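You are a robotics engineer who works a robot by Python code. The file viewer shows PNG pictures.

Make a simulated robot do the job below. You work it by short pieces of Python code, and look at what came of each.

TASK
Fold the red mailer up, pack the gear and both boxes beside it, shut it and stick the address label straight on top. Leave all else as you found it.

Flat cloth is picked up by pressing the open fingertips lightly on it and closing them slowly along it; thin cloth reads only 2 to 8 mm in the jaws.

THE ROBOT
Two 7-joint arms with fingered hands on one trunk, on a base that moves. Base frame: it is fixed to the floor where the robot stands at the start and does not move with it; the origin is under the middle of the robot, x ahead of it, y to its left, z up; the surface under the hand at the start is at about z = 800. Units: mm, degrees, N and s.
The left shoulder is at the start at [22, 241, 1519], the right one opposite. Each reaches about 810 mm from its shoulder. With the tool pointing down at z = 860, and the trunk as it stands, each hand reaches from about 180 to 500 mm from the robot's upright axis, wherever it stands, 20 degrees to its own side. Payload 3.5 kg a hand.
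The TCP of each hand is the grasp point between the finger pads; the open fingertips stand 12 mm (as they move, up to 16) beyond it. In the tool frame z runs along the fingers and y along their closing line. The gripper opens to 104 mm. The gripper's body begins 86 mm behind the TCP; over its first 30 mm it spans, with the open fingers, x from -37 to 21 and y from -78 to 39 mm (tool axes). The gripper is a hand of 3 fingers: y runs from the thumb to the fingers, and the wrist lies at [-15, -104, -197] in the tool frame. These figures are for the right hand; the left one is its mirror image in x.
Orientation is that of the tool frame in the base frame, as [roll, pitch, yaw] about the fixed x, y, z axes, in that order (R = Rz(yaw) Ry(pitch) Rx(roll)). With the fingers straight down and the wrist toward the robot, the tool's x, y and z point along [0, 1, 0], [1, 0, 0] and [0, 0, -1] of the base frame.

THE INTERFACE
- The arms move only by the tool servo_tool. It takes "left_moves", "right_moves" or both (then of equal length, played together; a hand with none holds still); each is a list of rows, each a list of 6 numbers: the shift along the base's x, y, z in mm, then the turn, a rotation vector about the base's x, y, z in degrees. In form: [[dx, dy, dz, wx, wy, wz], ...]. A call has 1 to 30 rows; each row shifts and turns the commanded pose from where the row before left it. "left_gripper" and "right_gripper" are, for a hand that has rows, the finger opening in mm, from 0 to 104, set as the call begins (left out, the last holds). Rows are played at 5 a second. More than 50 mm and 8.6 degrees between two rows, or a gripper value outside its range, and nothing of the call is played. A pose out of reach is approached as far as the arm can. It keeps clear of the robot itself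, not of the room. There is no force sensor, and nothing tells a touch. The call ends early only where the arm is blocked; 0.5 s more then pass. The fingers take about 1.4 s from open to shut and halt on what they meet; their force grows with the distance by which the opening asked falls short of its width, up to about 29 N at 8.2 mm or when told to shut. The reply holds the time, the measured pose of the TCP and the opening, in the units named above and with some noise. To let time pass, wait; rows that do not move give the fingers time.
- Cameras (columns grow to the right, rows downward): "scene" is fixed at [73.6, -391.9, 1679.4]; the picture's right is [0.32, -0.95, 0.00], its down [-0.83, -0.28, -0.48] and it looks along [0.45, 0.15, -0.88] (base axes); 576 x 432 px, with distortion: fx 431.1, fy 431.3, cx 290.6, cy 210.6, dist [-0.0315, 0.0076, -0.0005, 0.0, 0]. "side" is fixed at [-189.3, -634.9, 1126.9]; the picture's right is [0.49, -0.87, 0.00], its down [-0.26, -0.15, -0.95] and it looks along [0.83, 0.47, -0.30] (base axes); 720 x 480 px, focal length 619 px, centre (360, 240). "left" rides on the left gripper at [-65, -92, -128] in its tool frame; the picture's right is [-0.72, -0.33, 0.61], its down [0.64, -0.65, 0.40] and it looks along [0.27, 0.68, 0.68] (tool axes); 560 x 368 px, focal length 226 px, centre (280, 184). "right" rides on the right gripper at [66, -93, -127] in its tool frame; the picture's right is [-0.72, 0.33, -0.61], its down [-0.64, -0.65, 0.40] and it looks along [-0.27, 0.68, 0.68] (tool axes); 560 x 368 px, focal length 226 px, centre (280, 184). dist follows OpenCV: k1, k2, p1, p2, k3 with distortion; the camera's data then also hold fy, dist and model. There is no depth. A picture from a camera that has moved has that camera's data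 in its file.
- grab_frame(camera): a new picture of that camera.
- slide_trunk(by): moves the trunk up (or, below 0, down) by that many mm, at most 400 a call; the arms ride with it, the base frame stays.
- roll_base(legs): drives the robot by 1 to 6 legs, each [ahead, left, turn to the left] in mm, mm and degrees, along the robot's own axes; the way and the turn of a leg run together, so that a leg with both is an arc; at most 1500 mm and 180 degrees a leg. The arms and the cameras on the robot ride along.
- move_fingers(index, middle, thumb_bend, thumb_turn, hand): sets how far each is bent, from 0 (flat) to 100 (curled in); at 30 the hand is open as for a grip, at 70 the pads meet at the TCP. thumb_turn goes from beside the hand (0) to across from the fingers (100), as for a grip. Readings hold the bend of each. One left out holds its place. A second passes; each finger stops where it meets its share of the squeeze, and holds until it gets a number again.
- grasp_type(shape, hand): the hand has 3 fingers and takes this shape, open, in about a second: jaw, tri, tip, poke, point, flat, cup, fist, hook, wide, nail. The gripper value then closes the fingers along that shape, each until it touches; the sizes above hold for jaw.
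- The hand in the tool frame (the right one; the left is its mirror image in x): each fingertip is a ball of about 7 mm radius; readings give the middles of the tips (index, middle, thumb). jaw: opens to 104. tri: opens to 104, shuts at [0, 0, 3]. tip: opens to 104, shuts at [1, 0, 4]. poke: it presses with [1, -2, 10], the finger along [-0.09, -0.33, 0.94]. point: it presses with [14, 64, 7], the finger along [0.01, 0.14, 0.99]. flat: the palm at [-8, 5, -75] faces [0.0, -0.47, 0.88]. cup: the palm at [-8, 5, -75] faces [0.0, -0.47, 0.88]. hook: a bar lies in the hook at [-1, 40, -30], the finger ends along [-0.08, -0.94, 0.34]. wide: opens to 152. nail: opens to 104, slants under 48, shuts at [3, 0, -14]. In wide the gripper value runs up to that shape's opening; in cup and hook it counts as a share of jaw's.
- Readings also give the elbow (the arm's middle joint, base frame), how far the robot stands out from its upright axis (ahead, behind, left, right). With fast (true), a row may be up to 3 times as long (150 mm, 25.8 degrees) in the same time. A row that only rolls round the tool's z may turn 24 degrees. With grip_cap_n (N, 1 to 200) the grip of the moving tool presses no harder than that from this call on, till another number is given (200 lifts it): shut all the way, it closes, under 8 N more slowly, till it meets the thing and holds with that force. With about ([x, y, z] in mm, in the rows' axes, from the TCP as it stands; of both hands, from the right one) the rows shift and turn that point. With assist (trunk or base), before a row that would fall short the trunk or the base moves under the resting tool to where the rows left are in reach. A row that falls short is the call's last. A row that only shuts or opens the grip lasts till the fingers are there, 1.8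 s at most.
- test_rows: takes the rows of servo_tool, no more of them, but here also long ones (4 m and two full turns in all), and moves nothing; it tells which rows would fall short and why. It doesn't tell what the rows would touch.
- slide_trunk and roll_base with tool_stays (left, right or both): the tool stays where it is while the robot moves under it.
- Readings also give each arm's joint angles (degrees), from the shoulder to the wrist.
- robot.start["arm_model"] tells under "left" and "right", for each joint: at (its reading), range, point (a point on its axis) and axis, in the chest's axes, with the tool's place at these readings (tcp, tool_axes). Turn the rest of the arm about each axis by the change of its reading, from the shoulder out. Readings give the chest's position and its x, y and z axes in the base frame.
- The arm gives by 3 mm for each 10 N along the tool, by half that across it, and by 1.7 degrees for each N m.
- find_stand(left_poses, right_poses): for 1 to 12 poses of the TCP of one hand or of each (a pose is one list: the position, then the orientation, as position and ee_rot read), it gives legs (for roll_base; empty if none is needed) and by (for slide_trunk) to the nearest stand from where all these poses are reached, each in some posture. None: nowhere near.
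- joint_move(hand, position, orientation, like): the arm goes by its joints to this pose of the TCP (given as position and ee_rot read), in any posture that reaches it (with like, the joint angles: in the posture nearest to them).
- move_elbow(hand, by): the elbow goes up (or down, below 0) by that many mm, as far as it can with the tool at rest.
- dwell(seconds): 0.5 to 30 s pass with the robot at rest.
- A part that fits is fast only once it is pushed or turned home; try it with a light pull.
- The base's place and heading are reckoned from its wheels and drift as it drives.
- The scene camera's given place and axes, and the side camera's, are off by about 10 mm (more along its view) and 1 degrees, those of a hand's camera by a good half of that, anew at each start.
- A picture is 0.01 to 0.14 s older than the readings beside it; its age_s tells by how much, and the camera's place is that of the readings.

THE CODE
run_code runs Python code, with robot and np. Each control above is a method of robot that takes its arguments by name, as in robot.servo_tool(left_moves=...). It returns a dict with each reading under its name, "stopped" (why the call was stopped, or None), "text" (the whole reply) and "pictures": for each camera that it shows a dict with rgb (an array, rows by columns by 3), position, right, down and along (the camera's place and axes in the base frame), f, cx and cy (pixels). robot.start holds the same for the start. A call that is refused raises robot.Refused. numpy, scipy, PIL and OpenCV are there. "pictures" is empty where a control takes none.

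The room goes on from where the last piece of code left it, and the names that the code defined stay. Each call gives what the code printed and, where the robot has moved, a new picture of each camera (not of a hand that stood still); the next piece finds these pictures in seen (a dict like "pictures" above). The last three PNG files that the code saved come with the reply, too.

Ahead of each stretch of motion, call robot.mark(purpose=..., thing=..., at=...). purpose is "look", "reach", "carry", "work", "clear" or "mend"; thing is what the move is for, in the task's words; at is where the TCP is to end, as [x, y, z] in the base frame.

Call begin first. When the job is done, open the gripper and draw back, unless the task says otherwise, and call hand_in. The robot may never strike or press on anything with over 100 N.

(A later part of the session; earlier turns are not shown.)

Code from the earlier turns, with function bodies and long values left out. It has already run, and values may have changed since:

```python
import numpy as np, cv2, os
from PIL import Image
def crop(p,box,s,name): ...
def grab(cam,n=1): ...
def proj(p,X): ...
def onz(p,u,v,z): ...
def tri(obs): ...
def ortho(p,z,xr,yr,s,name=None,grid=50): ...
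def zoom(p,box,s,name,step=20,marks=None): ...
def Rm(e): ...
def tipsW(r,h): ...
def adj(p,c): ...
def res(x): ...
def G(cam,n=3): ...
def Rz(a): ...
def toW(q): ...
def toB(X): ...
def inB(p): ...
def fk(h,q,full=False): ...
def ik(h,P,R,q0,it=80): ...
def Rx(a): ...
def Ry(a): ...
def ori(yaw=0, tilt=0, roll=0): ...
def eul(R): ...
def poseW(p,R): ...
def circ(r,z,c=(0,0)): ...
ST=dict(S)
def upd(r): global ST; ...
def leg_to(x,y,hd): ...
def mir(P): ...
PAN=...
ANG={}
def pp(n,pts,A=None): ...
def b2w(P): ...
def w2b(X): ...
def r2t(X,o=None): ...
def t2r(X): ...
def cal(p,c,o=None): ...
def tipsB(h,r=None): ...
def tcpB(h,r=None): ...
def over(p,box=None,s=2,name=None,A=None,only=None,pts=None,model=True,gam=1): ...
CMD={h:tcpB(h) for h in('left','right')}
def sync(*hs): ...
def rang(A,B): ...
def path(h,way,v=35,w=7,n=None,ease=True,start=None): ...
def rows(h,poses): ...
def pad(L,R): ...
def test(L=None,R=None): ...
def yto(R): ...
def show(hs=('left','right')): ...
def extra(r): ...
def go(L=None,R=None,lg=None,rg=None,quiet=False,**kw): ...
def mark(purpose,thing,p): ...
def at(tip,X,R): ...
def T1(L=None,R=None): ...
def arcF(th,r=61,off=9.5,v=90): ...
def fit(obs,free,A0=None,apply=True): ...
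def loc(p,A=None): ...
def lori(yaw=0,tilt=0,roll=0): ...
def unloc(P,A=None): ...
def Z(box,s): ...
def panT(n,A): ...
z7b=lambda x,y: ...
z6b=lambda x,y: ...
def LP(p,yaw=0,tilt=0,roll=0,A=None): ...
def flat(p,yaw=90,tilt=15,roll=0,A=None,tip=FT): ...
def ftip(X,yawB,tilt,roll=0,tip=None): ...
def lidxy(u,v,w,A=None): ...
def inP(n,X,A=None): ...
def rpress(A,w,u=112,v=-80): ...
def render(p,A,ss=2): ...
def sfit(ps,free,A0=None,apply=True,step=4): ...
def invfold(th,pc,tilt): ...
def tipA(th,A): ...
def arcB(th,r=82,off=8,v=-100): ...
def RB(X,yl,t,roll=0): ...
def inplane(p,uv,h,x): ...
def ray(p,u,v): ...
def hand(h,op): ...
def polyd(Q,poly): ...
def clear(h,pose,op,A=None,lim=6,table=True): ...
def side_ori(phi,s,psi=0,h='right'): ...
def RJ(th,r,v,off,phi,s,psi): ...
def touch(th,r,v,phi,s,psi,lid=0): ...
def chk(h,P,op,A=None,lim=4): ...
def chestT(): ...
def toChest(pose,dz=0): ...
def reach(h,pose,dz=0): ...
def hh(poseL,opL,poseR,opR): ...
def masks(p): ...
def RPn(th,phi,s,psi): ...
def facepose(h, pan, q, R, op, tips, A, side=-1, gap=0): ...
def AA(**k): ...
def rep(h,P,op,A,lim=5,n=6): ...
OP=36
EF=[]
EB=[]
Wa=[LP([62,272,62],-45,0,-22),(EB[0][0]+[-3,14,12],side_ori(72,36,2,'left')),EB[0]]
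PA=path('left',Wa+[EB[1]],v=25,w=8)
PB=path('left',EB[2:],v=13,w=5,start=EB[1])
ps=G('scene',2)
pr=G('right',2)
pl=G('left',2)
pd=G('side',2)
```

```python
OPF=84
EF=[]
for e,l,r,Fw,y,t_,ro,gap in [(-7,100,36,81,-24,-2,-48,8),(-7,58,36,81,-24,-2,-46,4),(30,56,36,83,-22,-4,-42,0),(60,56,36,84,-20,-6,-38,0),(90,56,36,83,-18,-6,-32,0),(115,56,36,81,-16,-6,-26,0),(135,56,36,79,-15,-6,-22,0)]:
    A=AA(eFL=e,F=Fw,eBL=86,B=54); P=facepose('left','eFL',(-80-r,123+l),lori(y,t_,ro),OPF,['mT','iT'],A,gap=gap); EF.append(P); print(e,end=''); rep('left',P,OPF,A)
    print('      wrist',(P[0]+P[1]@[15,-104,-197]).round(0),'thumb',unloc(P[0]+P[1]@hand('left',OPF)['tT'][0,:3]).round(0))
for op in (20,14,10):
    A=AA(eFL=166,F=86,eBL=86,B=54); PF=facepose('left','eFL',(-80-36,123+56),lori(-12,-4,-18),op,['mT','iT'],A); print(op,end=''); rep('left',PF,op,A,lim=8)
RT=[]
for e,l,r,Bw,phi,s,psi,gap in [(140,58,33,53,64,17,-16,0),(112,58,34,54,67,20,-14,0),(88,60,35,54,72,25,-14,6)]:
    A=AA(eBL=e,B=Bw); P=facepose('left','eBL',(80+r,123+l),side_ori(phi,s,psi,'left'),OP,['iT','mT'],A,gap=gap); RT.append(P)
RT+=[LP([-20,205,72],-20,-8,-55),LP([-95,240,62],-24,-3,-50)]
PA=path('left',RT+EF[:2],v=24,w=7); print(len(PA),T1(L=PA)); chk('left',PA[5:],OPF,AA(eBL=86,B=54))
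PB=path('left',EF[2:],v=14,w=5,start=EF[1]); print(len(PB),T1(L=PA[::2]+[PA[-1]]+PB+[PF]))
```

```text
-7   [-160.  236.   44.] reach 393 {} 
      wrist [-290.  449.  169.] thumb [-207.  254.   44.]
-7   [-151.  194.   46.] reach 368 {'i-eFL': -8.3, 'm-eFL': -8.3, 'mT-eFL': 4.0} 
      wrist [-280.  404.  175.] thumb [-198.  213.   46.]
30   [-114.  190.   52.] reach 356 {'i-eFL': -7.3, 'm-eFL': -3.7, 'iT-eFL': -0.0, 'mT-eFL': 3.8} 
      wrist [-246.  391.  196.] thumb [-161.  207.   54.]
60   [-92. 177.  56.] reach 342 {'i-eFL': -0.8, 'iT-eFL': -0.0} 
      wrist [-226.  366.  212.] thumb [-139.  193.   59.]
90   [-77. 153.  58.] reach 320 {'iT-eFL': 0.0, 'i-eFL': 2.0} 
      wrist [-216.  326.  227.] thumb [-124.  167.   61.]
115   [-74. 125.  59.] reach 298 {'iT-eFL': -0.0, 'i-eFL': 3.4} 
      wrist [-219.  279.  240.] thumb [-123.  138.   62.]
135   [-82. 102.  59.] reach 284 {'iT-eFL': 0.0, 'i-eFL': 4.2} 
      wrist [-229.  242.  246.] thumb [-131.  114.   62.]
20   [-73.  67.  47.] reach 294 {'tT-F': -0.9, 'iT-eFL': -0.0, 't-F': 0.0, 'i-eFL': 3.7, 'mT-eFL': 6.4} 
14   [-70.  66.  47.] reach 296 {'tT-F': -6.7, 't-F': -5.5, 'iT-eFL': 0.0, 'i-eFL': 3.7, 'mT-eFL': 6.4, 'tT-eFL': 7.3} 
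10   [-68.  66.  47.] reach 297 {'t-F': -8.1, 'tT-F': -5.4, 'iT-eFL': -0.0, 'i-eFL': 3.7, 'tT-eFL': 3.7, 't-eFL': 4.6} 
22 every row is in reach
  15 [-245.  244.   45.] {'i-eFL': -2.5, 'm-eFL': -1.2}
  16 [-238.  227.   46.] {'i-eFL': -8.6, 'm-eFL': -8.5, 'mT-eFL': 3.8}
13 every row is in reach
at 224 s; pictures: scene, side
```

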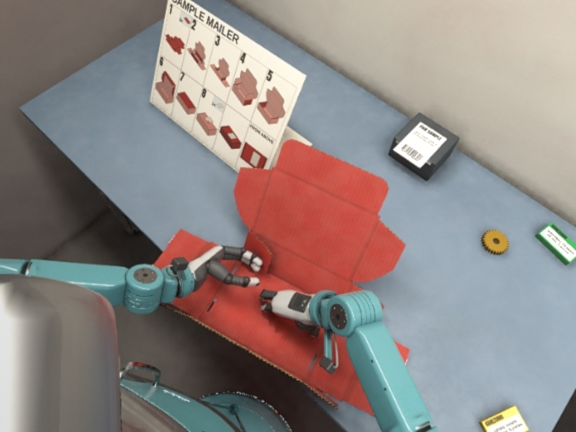

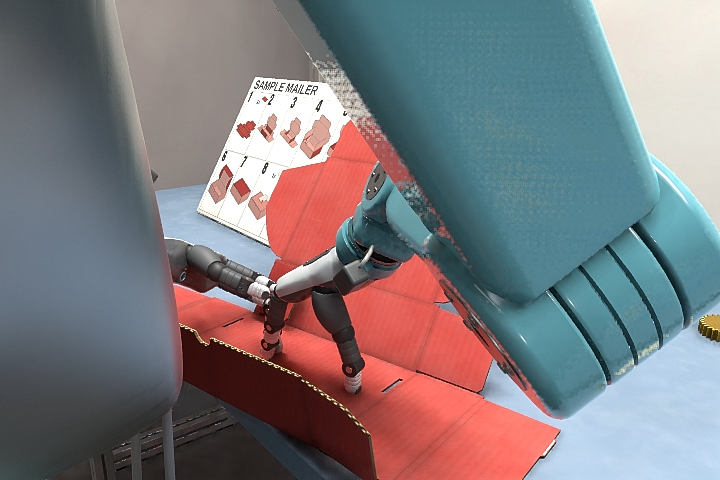

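```python
EF=[]
for e,l,r,Fw,y,t_,ro,gap in [(-7,98,36,81,-10,3,-50,14),(-7,58,36,81,-10,3,-48,13),(30,56,35,83,-12,0,-44,1),(60,56,35,84,-16,-3,-39,0),(90,56,35,83,-17,-5,-32,0),(115,56,35,81,-16,-6,-26,0),(135,56,35,79,-15,-6,-22,0)]:
    A=AA(eFL=e,F=Fw,eBL=86,B=54); P=facepose('left','eFL',(-80-r,123+l),lori(y,t_,ro),OPF,['mT','iT'],A,gap=gap); EF.append(P); print(e,end=''); rep('left',P,OPF,A)
RT[3:]=[LP([-22,205,72],-12,-6,-56),LP([-100,246,60],-10,1,-52)]
PA=path('left',RT+EF[:2],v=24,w=7); chk('left',PA[5:],OPF,AA(eBL=86,B=54))
PB=path('left',EF[2:],v=14,w=5,start=EF[1]); t=T1(L=PA[::2]+[PA[-1]]+PB+[PF]); print(len(PA),len(PB),t,T1(L=PA))
for i,p in enumerate(PA): print(i,unloc(p[0]).round(0),end=' ')
```

```text
-7   [-169.  222.   39.] reach 388 {} 
-7   [-163.  182.   40.] reach 363 {'m-eFL': -1.7, 'i-eFL': 1.7} 
30   [-118.  184.   48.] reach 352 {'i-eFL': -2.9, 'iT-eFL': 1.0, 'm-eFL': 2.1} 
60   [-93. 174.  52.] reach 341 {'iT-eFL': -0.0, 'i-eFL': 0.2} 
90   [-77. 152.  56.] reach 320 {'iT-eFL': -0.0, 'i-eFL': 2.1} 
115   [-74. 125.  58.] reach 299 {'iT-eFL': -0.0, 'i-eFL': 3.4} 
135   [-82. 102.  58.] reach 285 {'iT-eFL': 0.0, 'i-eFL': 4.2} 
  15 [-249.  214.   40.] {'m-eFL': -2.0, 'i-eFL': 1.4}
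21 14 every row is in reach every row is in reach
0 [43. 73. 57.] 1 [37. 86. 63.] 2 [ 30. 101.  67.] 3 [ 28. 119.  68.] 4 [ 27. 138.  68.] 5 [ 23. 152.  68.] 6 [ 16. 164.  69.] 7 [  8. 176.  70.] 8 [ -2. 187.  71.] 9 [-14. 198.  72.] 10 [-28. 210.  72.] 11 [-47. 224.  70.] 12 [-69. 236.  66.] 13 [-91. 245.  62.] 14 [-112.  246.   57.] 15 [-136.  242.   50.] 16 [-157.  234.   43.] 17 [-168.  225.   40.] 18 [-169.  214.   39.] 19 [-168.  198.   40.] 20 [-163.  182.   40.]
at 227 s; pictures: scene, side
```

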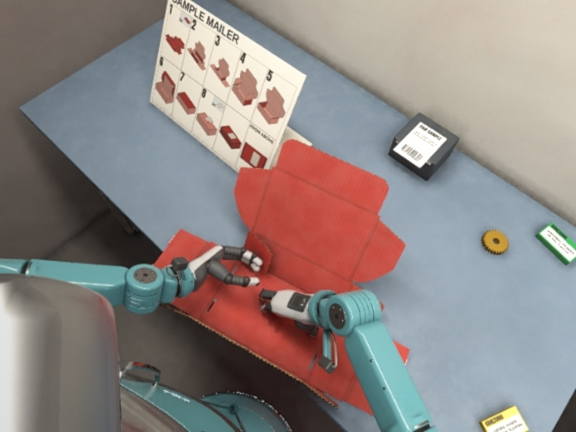

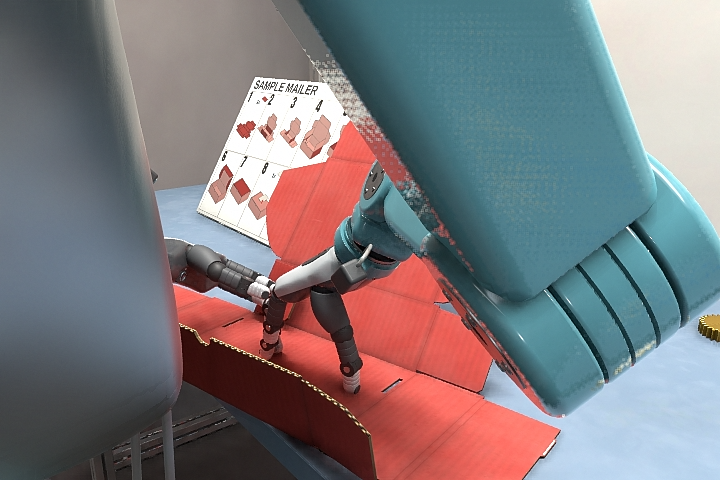

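```python
mark('clear','red mailer: left back ear',PA[7][0]); go(L=PA[:8],quiet=True)
mark('reach','red mailer: left front ear',PA[-1][0]); go(L=PA[8:],lg=OPF,quiet=True)
mark('work','red mailer: fold the left front ear in',EF[-1][0]); go(L=PB); show(['right'])
ANG.update(eBL=88,B=54,eFL=132,F=78)
ps=G('scene',2); pr=G('right',2); pl=G('left',2); pd=G('side',2)
sfit([ps,pr,pd],['du','dv','yaw','B','F'],step=2)
over(ps,(100,120,450,430),3,'a.png',gam=.7); Image.fromarray(np.vstack([over(pl,None,1.7,gam=.6),over(pr,None,1.7,gam=.6)])).save('c.png'); over(pd,(150,180,450,420),3.4,'b.png')
```

```text
left tcp [-159.82  139.7    59.7 ] ytr [-10.97  -6.12 -22.03] err [ 1.94 -0.13  1.44] 0.2 open 83.3 q [-16.5, 41.2, -24.5, 133.0, 23.6, -56.5, 40.2]
   tips [[-113.4, 123.6, 53.7], [-111.2, 138.6, 46.4], [-209.0, 148.7, 62.7]] tool [[-6.2, 49.0, 3.3], [10.6, 49.1, 4.5], [0.4, -50.0, 2.4]] [38.0, 38.0, 38.0, 99.0]
chest [-398.47   -9.44  487.1 ] pitch 3.9 t 236.6
right tcp [-61.56   3.64  12.  ] ytr [94.41  1.2  -0.4 ] err [-0.17  3.93  8.  ] 1.27 open 91.4 q [34.9, 18.2, -60.5, 86.2, 62.7, -59.9, -48.5]
   tips [[-72.2, 59.8, 10.1], [-55.3, 63.2, 8.9], [-58.3, -51.9, 10.4]] tool [[6.3, 56.8, 3.0], [-10.8, 58.8, 4.4], [1.0, -55.6, 0.4]] [31.0, 30.0, 38.0, 97.0]
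chest [-398.47   -9.44  487.1 ] pitch 3.9 t 236.6
{'du': -73.2, 'dv': 42.7, 'yaw': 4.2, 'B': 51.5, 'F': 81.6} cost 7232 -> 6765
at 239 s; pictures: scene, left, side, a.png, c.png, b.png
```

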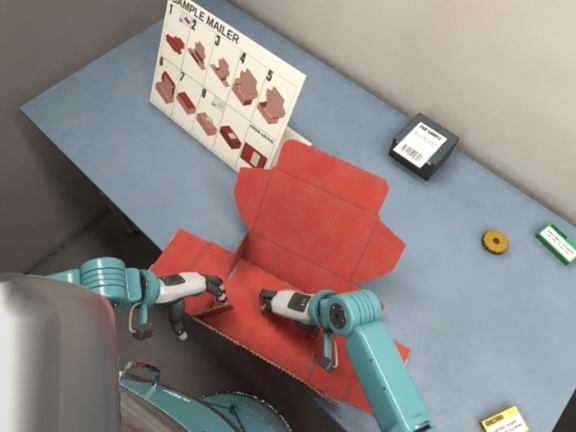

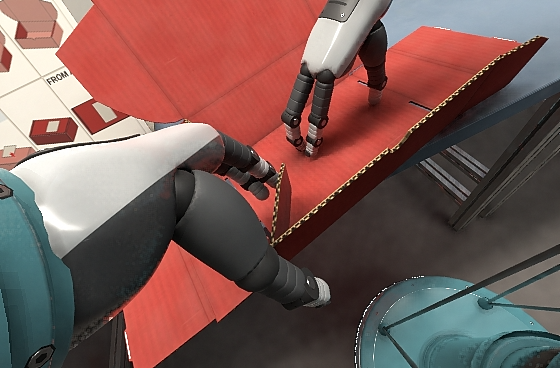

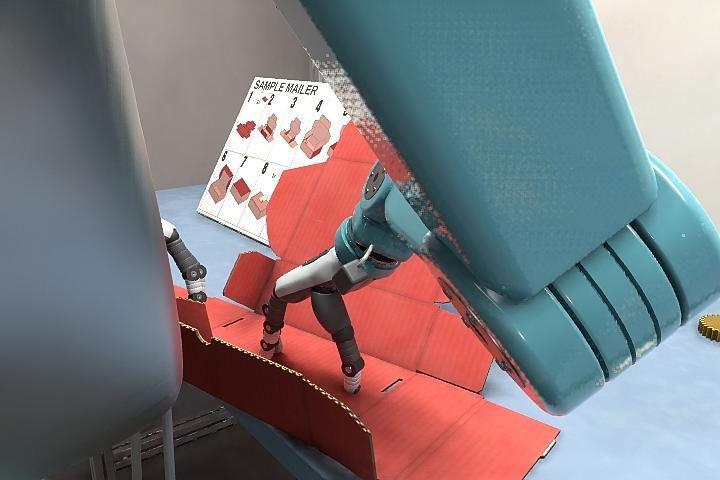

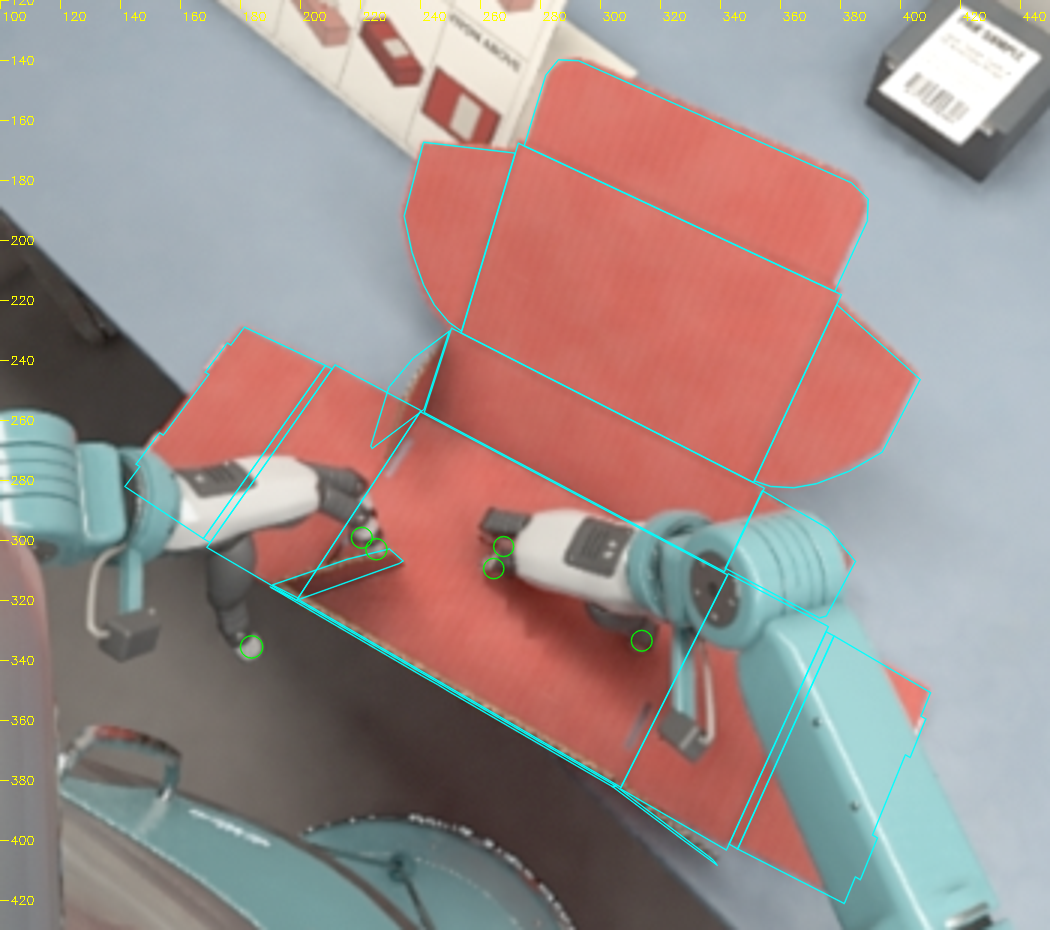

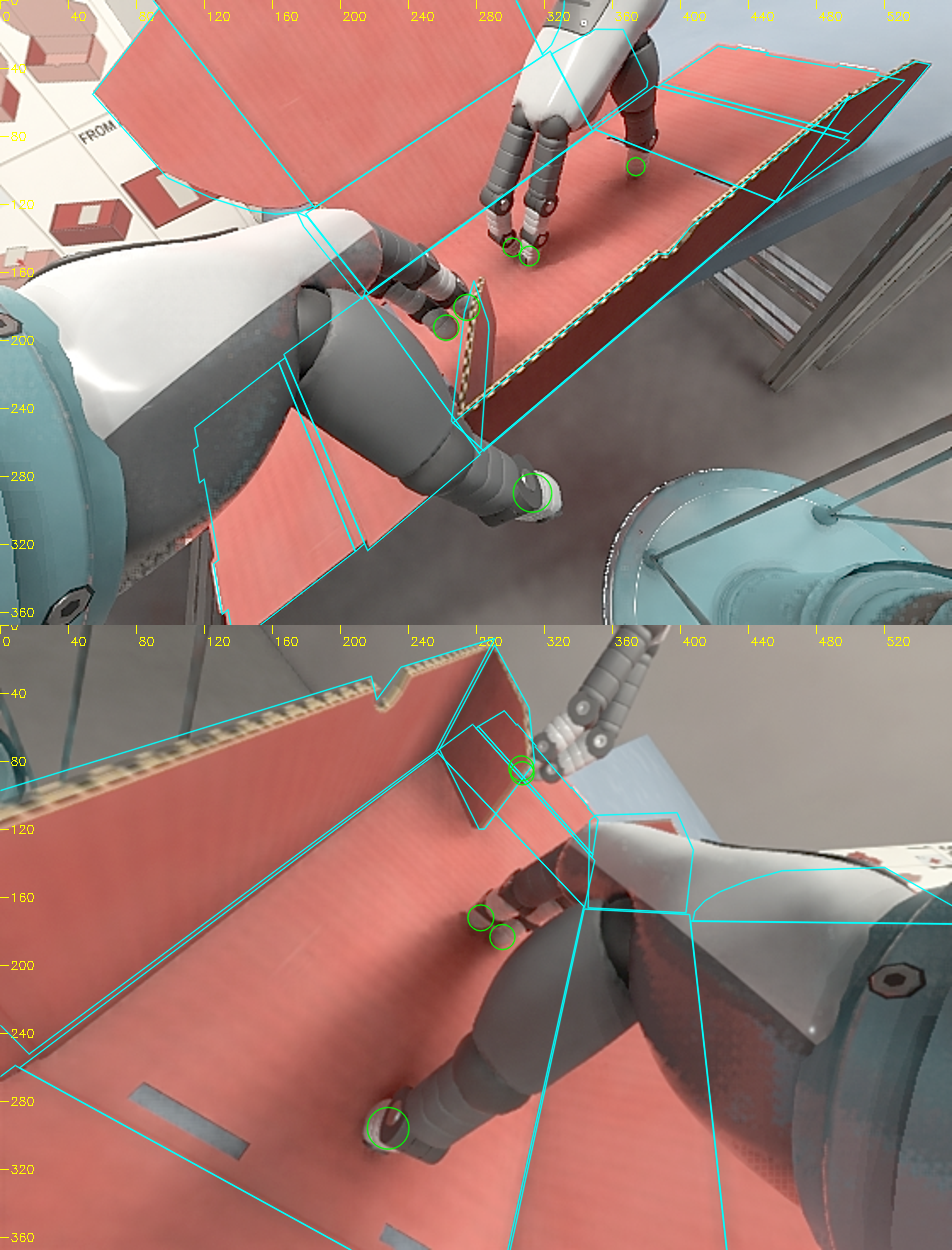

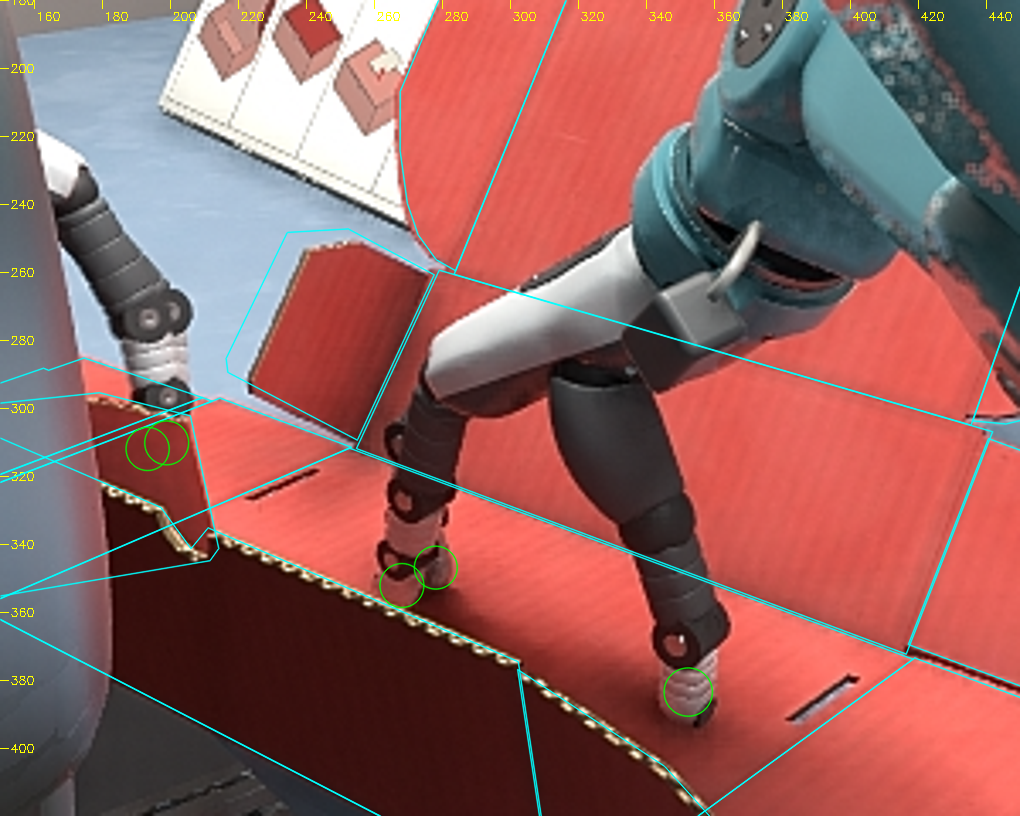

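```python
ANG.update(eBL=97,eFL=134,F=82)
for op in (32,28):
    A=AA(eFL=156,F=84); PF=facepose('left','eFL',(-80-35,123+56),lori(-13,-5,-20),op,['mT','iT'],A); print(op,end=''); rep('left',PF,op,A,lim=8)
op=30; PF=facepose('left','eFL',(-80-35,123+56),lori(-13,-5,-20),op,['mT','iT'],A)
mark('work','red mailer: crease the left front ear',PF[0])
go(L=path('left',[PF],n=4),lg=op)
ANG.update(eFL=156)
pl=G('left',1); pr=G('right',1)
Image.fromarray(np.vstack([over(pl,None,1.7,gam=.6),over(pr,None,1.7,gam=.6)])).save('c.png')
```

```text
32   [-69.  75.  49.] reach 295 {'t-F': -1.2, 'tT-F': -0.5, 'iT-eFL': 0.0, 'i-eFL': 4.0} 
28   [-67.  75.  49.] reach 297 {'tT-F': -4.3, 't-F': -4.3, 'iT-eFL': 0.0, 'i-eFL': 4.0} 
left tcp [-145.4   112.37   51.4 ] ytr [ -8.8   -5.16 -20.29] err [1.39 0.11 2.31] 0.33 open 34.2 q [-13.0, 33.2, -28.8, 130.3, 15.2, -60.8, 40.9]
   tips [[-122.5, 101.9, 48.9], [-126.0, 119.2, 44.9], [-160.4, 113.4, 52.3]] tool [[-6.3, 24.4, 2.7], [10.8, 18.6, 1.2], [-1.0, -15.0, 0.9]] [58.0, 62.0, 60.0, 100.0]
chest [-398.74   -9.19  487.1 ] pitch 3.9 t 241.3
at 242 s; pictures: scene, left, side, c.png
```

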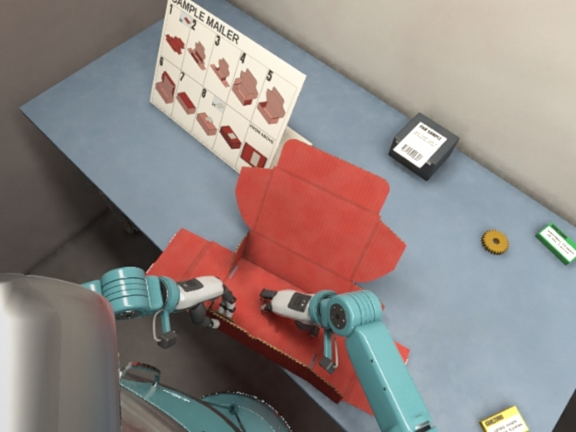

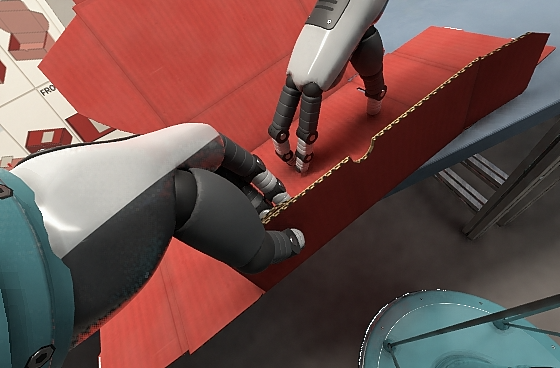

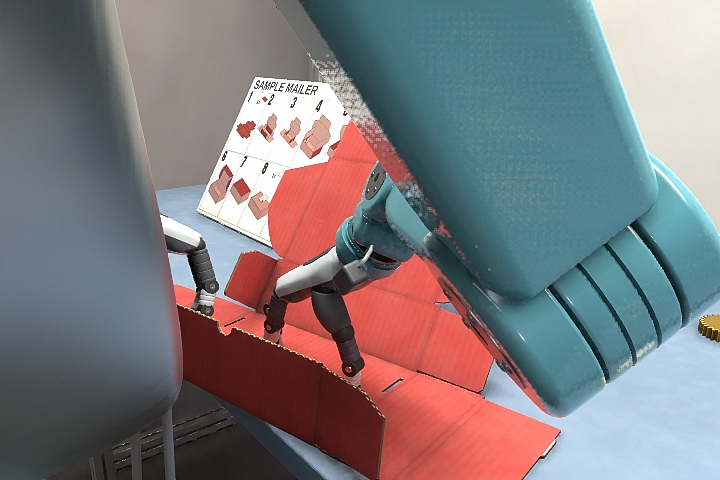

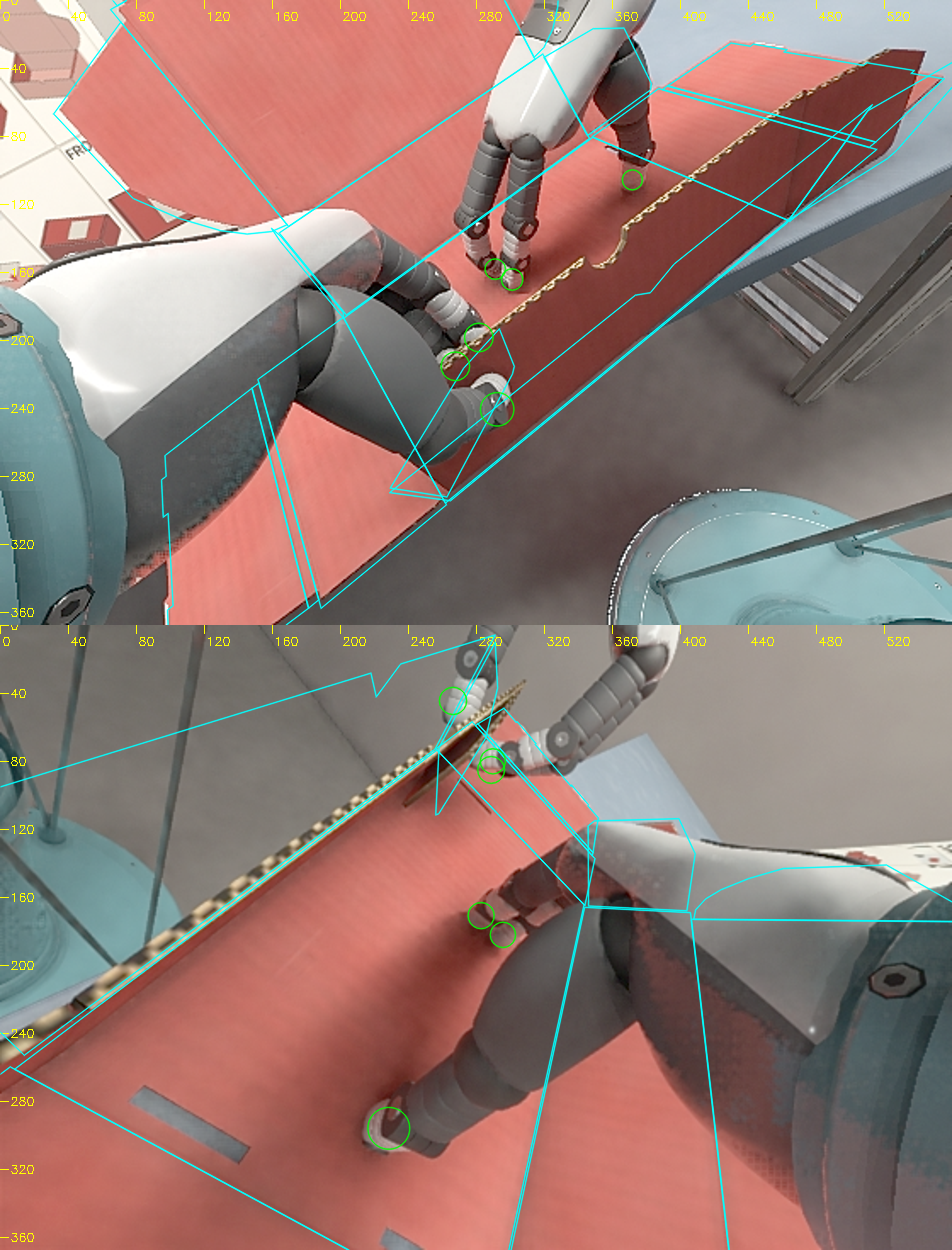

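```python
def clear(h,pose,op,A=None,lim=6,table=True):
    A=ANG if A is None else A; p,R=pose; S=hand(h,op); out={}
    T={n:panT(n,A) for n in PAN}
    for k,s in S.items():
        X=p+s[:,:3]@R.T
        if table:
            de=((-146.5+.167*X[:,1])-X[:,0])/1.014; dz=X[:,2]+1
            out[k+'-table']=(np.where((de<0)&(dz<0),np.maximum(de,dz),np.hypot(np.maximum(de,0),np.maximum(dz,0)))-s[:,3]).min()
        for n in PAN:
            q=(X-T[n][1])@T[n][0]; d=np.hypot(polyd(q[:,:2],PAN[n][3]),q[:,2]-.6)-1-s[:,3]; out[k+'-'+n]=d.min()
    return {k:round(float(v),1) for k,v in sorted(out.items(),key=lambda kv:kv[1]) if v<lim}
ANG.update(F=85,eFL=100,eBL=97)
OPS=50
def FP(h,X,yaw,tilt,roll=0,op=None):
    S=hand(h,OPS if op is None else op); tip=(S['iT'][0,:3]+S['mT'][0,:3])/2
    return at(tip,loc(X),lori(yaw,tilt,roll))
L1=[facepose('left','eFL',(-80-35,123+56),lori(y,t_,ro),OPF,['mT','iT'],AA(eFL=e),gap=g) for e,y,t_,ro,g in[(135,-15,-5,-21,0),(112,-20,0,-22,2),(92,-28,8,-20,8)]]
L2=[FP('left',[-36,205,52],-42,26,-12),FP('left',[-46,280,36],-52,42,-4),FP('left',[-48,308,0],-56,50,0),FP('left',[-46,296,-24],-56,52,0)]
for P in L2: rep('left',P,OPS,ANG,lim=15)
P=FP('left',[-42,264,-28],-56,52,0); rep('left',P,OPS,ANG,lim=15)
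PL=path('left',L1+L2,v=28,w=7); print(len(PL),T1(L=PL+[P]))
for i,p in enumerate(PL): print(i,unloc(p[0]).round(0),end=' ')
print(); chk('left',PL[4:9],84); chk('left',PL[9:],OPS)
# right hand to the back wall
def RW(th,phi,s,psi,r=56,v=-108,off=0): return (loc(arcB(th,r,off,v)),side_ori(phi,s,psi))
R1=[LP([10,-50,25],90,0,0),LP([12,-110,75],80,0,6),LP([35,-205,92],42,0,34),RW(52,66,30,4,66,-232,-10),RW(52,58,14,4,56,-195,-2),RW(52,56,12,5,56,-110,0)]
for P in R1[2:]: rep('right',P,44,ANG,lim=10)
PR=path('right',R1,v=30,w=8); print(len(PR),T1(R=PR)); chk('right',PR[2:8],104); chk('right',PR[8:],44)
```

```text
[-60. 224.  42.] reach 389 {} 
   [-64. 299.  18.] reach 492 {} 
   [-63. 326. -22.] reach 565 {'iT-iL': 10.3, 'i-iL': 13.3} 
   [-61. 313. -47.] reach 586 {'i-iL': 8.1} 
   [-57. 281. -51.] reach 575 {'i-iL': -9.7, 'm-iL': -8.5} 
16 every row is in reach
0 [-75.  89.  51.] 1 [-77. 106.  52.] 2 [-72. 127.  50.] 3 [-71. 145.  46.] 4 [-74. 161.  42.] 5 [-73. 177.  41.] 6 [-68. 193.  41.] 7 [-62. 209.  42.] 8 [-60. 228.  42.] 9 [-61. 253.  37.] 10 [-63. 279.  28.] 11 [-64. 300.  17.] 12 [-64. 316.   2.] 13 [-63. 325. -17.] 14 [-63. 323. -33.] 15 [-61. 313. -47.] 
   [  35. -205.   92.] reach 446 {} 
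   [ 113. -232.   59.] reach 478 {} 
   [ 113. -195.   46.] reach 511 {} 
   [ 114. -110.   45.] reach 507 {'palm-eBR': -2.0} 
26 every row is in reach
  17 [ 49. -59.  45.] {'palm-eBR': -2.0}
at 245 s; pictures: scene, side
```

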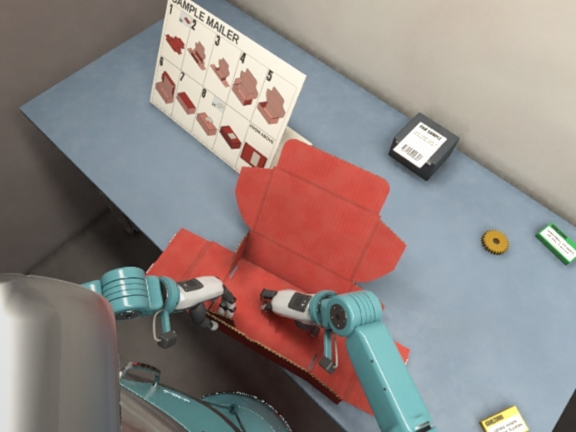

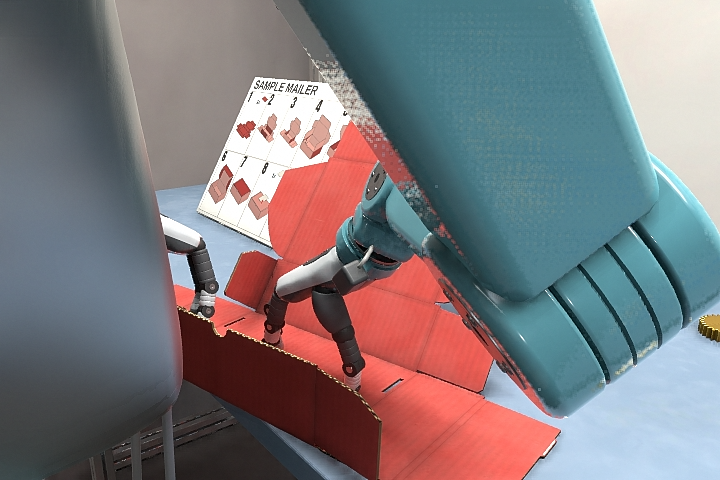

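```python
def FS(h,X,phi,s,psi=0,op=None):
    S=hand(h,OPS if op is None else op); tip=(S['iT'][0,:3]+S['mT'][0,:3])/2
    return at(tip,loc(X),side_ori(phi,s,psi,h))
L1=[facepose('left','eFL',(-80-35,123+56),lori(y,t_,ro),OPF,['mT','iT'],AA(eFL=e),gap=g) for e,y,t_,ro,g in[(135,-15,-5,-22,0),(112,-13,-4,-28,2),(92,-10,-3,-36,10)]]
L2=[FS('left',[-26,215,42],92,42,-6),FS('left',[-32,285,26],92,22,-2),FS('left',[-32,312,-2],92,12),FS('left',[-32,304,-26],92,10)]
for P in L1: rep('left',P,84,AA(eFL=100),lim=8)
for P in L2: rep('left',P,OPS,ANG,lim=15)
K=[FS('left',[-32,256,-25],95,10),FS('left',[-32,252,27],108,12),FS('left',[-31,228,78],135,18),FS('left',[-30,189,108],165,26),FS('left',[-30,140,112],180,30),FS('left',[-30,101,111],180,30)]
for P,(o,f) in zip(K,[(0,0),(15,24),(33,54),(48,88),(60,125),(90,135)]): rep('left',P,OPS,AA(oL=o,sL=(f-o)/2,iL=(f-o)/2,B=84),lim=12)
PL=path('left',L1+L2,v=26,w=7); print(len(PL),T1(L=PL+K))
for i,p in enumerate(PL): print(i,unloc(p[0]).round(0),end=' ')
print(); chk('left',PL[4:8],84); chk('left',PL[8:],OPS)
R1=[LP([10,-50,25],90,0,0),LP([12,-110,75],80,0,6),LP([35,-205,92],42,0,34),RW(52,66,30,4,68,-232,-10),RW(52,58,15,4,58,-195,-2),RW(52,56,14,5,58,-114,0)]
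PR=path('right',R1,v=30,w=8); print(len(PR),T1(R=PR)); chk('right',PR[8:],44)
```

```text
[-77. 102.  52.] reach 291 {'m-eFL': -5.4, 'mT-eFL': 7.0} 
   [-71. 128.  53.] reach 305 {'i-eFL': -7.9, 'iT-eFL': -5.4, 'mT-eFL': 4.3, 'm-eFL': 7.0} 
   [-75. 155.  53.] reach 325 {} 
   [-58. 214.  46.] reach 374 {} 
   [-64. 287.  29.] reach 493 {'mT-iL': 9.8, 'm-iL': 13.7} 
   [-64. 315.   0.] reach 566 {} 
   [-64. 307. -24.] reach 588 {} 
   [-64. 260. -25.] reach 572 {'i-iL': -0.4, 'iT-iL': 9.3} 
   [-63. 257.  20.] reach 548 {'iT-iL': -1.5, 'i-iL': -1.4} 
   [-55. 238.  59.] reach 536 {'iT-iL': -4.9, 'i-iL': -3.1, 'mT-iL': 4.8, 'm-iL': 6.6} 
   [-41. 206.  82.] reach 523 {'iT-iL': -1.9, 'mT-iL': 0.1, 'i-iL': 2.1, 'm-iL': 4.2} 
   [-33. 159.  86.] reach 508 {'iT-iL': -6.2, 'mT-iL': -6.2, 'i-iL': 0.1, 'm-iL': 0.1, 'tT-oL': 4.6, 'tT-sL': 5.8} 
   [-32. 120.  85.] reach 497 {'mT-iL': -5.0, 'iT-iL': -5.0, 'tT-oL': -0.5, 'i-iL': 1.6, 'm-iL': 1.6, 't-oL': 4.8} 
14 left hand would fall short: row 14 (row 14: the arm is stretched; short by 4.0 mm and 0.0 degrees; another posture of the arm reaches the last pose; with assist the robot looks for a place from which the rows are in reach)
0 [-76.  89.  51.] 1 [-77. 106.  52.] 2 [-71. 126.  53.] 3 [-74. 145.  53.] 4 [-73. 164.  52.] 5 [-66. 184.  50.] 6 [-59. 205.  47.] 7 [-58. 229.  43.] 8 [-61. 254.  38.] 9 [-64. 278.  32.] 10 [-64. 298.  23.] 11 [-64. 314.   7.] 12 [-64. 314.  -9.] 13 [-64. 307. -24.] 
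26 every row is in reach
  17 [ 51. -62.  47.] {'palm-eBR': -1.1}
at 248 s; pictures: scene, side
```

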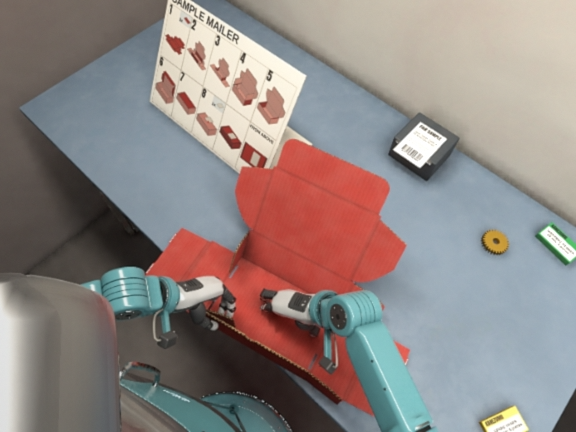

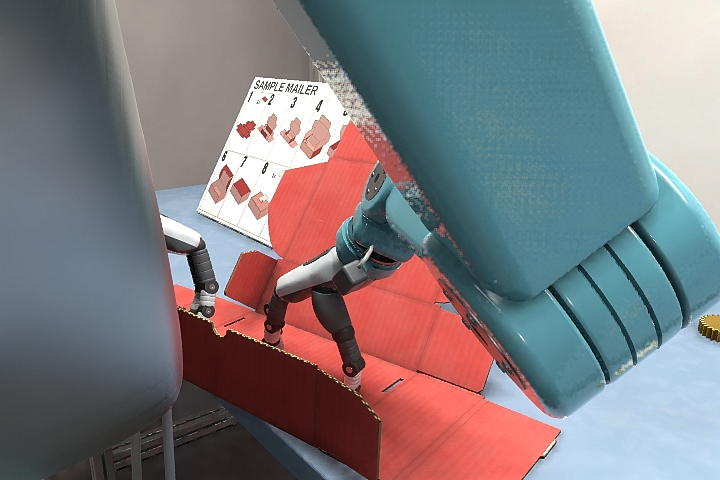

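```python
L2=[FS('left',[-26,215,42],92,42,-7),FS('left',[-32,284,28],92,24,-9),FS('left',[-32,309,-2],92,15,-10)]
PL=path('left',L1+L2,v=24,w=7)
R1=[LP([10,-50,25],90,0,0),LP([12,-110,75],80,0,6),LP([35,-205,92],42,0,34),RW(52,66,30,4,68,-232,-10),RW(52,58,15,4,58,-195,-2),RW(52,56,14,5,58,-115,0)]
PR=path('right',R1,v=30,w=8)
nA=7
RA=[CMD['right']]*(nA-2)+PR[:2]
t1=T1(L=PL[:nA],R=RA); t2=T1(L=PL,R=[CMD['right']]*2+PR); print(len(PL),len(PR),t1,t2)
if 'short' not in t1+t2:
    mark('clear','red mailer: left front ear',PL[nA-1][0]); go(L=PL[:nA],R=RA,lg=84,quiet=True)
    mark('reach','red mailer: back wall and left side panel',PR[-1][0]); go(L=PL[nA:],R=PR[2:],lg=OPS,rg=44)
    ps=G('scene',2); pr=G('right',2); pl=G('left',2); pd=G('side',2)
    sfit([ps,pr,pl],['du','dv','yaw','B','F'],step=2)
    over(ps,(100,120,450,430),3,'a.png',gam=.7); Image.fromarray(np.vstack([over(pl,None,1.7,gam=.6),over(pr,None,1.7,gam=.6)])).save('c.png'); over(pd,(150,180,450,420),3.4,'b.png')
```

```text
14 26 every row is in reach every row is in reach
left tcp [-157.94  343.61   -0.2 ] ytr [ 13.53   2.01 -74.93] err [ 1.78 -0.2  -0.51] 0.19 open 49.8 q [-4.7, 56.2, -55.0, 59.3, 27.4, 64.8, 95.0]
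   tips [[-126.1, 345.2, 6.2], [-125.7, 350.0, -10.3], [-189.2, 332.3, -2.4]] tool [[-6.6, 31.5, 4.3], [10.5, 32.5, 4.2], [0.1, -33.1, 3.8]] [51.0, 51.0, 50.0, 100.0]
right tcp [ 50.95 -62.21  48.5 ] ytr [ -0.44 -32.39  73.11] err [0.3  1.27 1.8 ] 0.57 open 43.4 q [22.4, 23.5, -35.2, 74.0, 85.0, -40.5, 39.3]
   tips [[77.7, -56.7, 37.4], [69.0, -61.4, 23.7], [26.0, -59.6, 63.3]] tool [[6.4, 28.5, 4.0], [-10.5, 28.5, 4.2], [-0.1, -29.0, 2.6]] [53.0, 53.0, 54.0, 100.0]
chest [-397.89   -9.3   484.3 ] pitch 4.0 t 257.8
{'du': -72.6, 'dv': 43.9, 'yaw': 4.3, 'B': 50.3, 'F': 83.5} cost 1072 -> 923
at 258 s; pictures: scene, right, left, side, a.png, c.png, b.png
```

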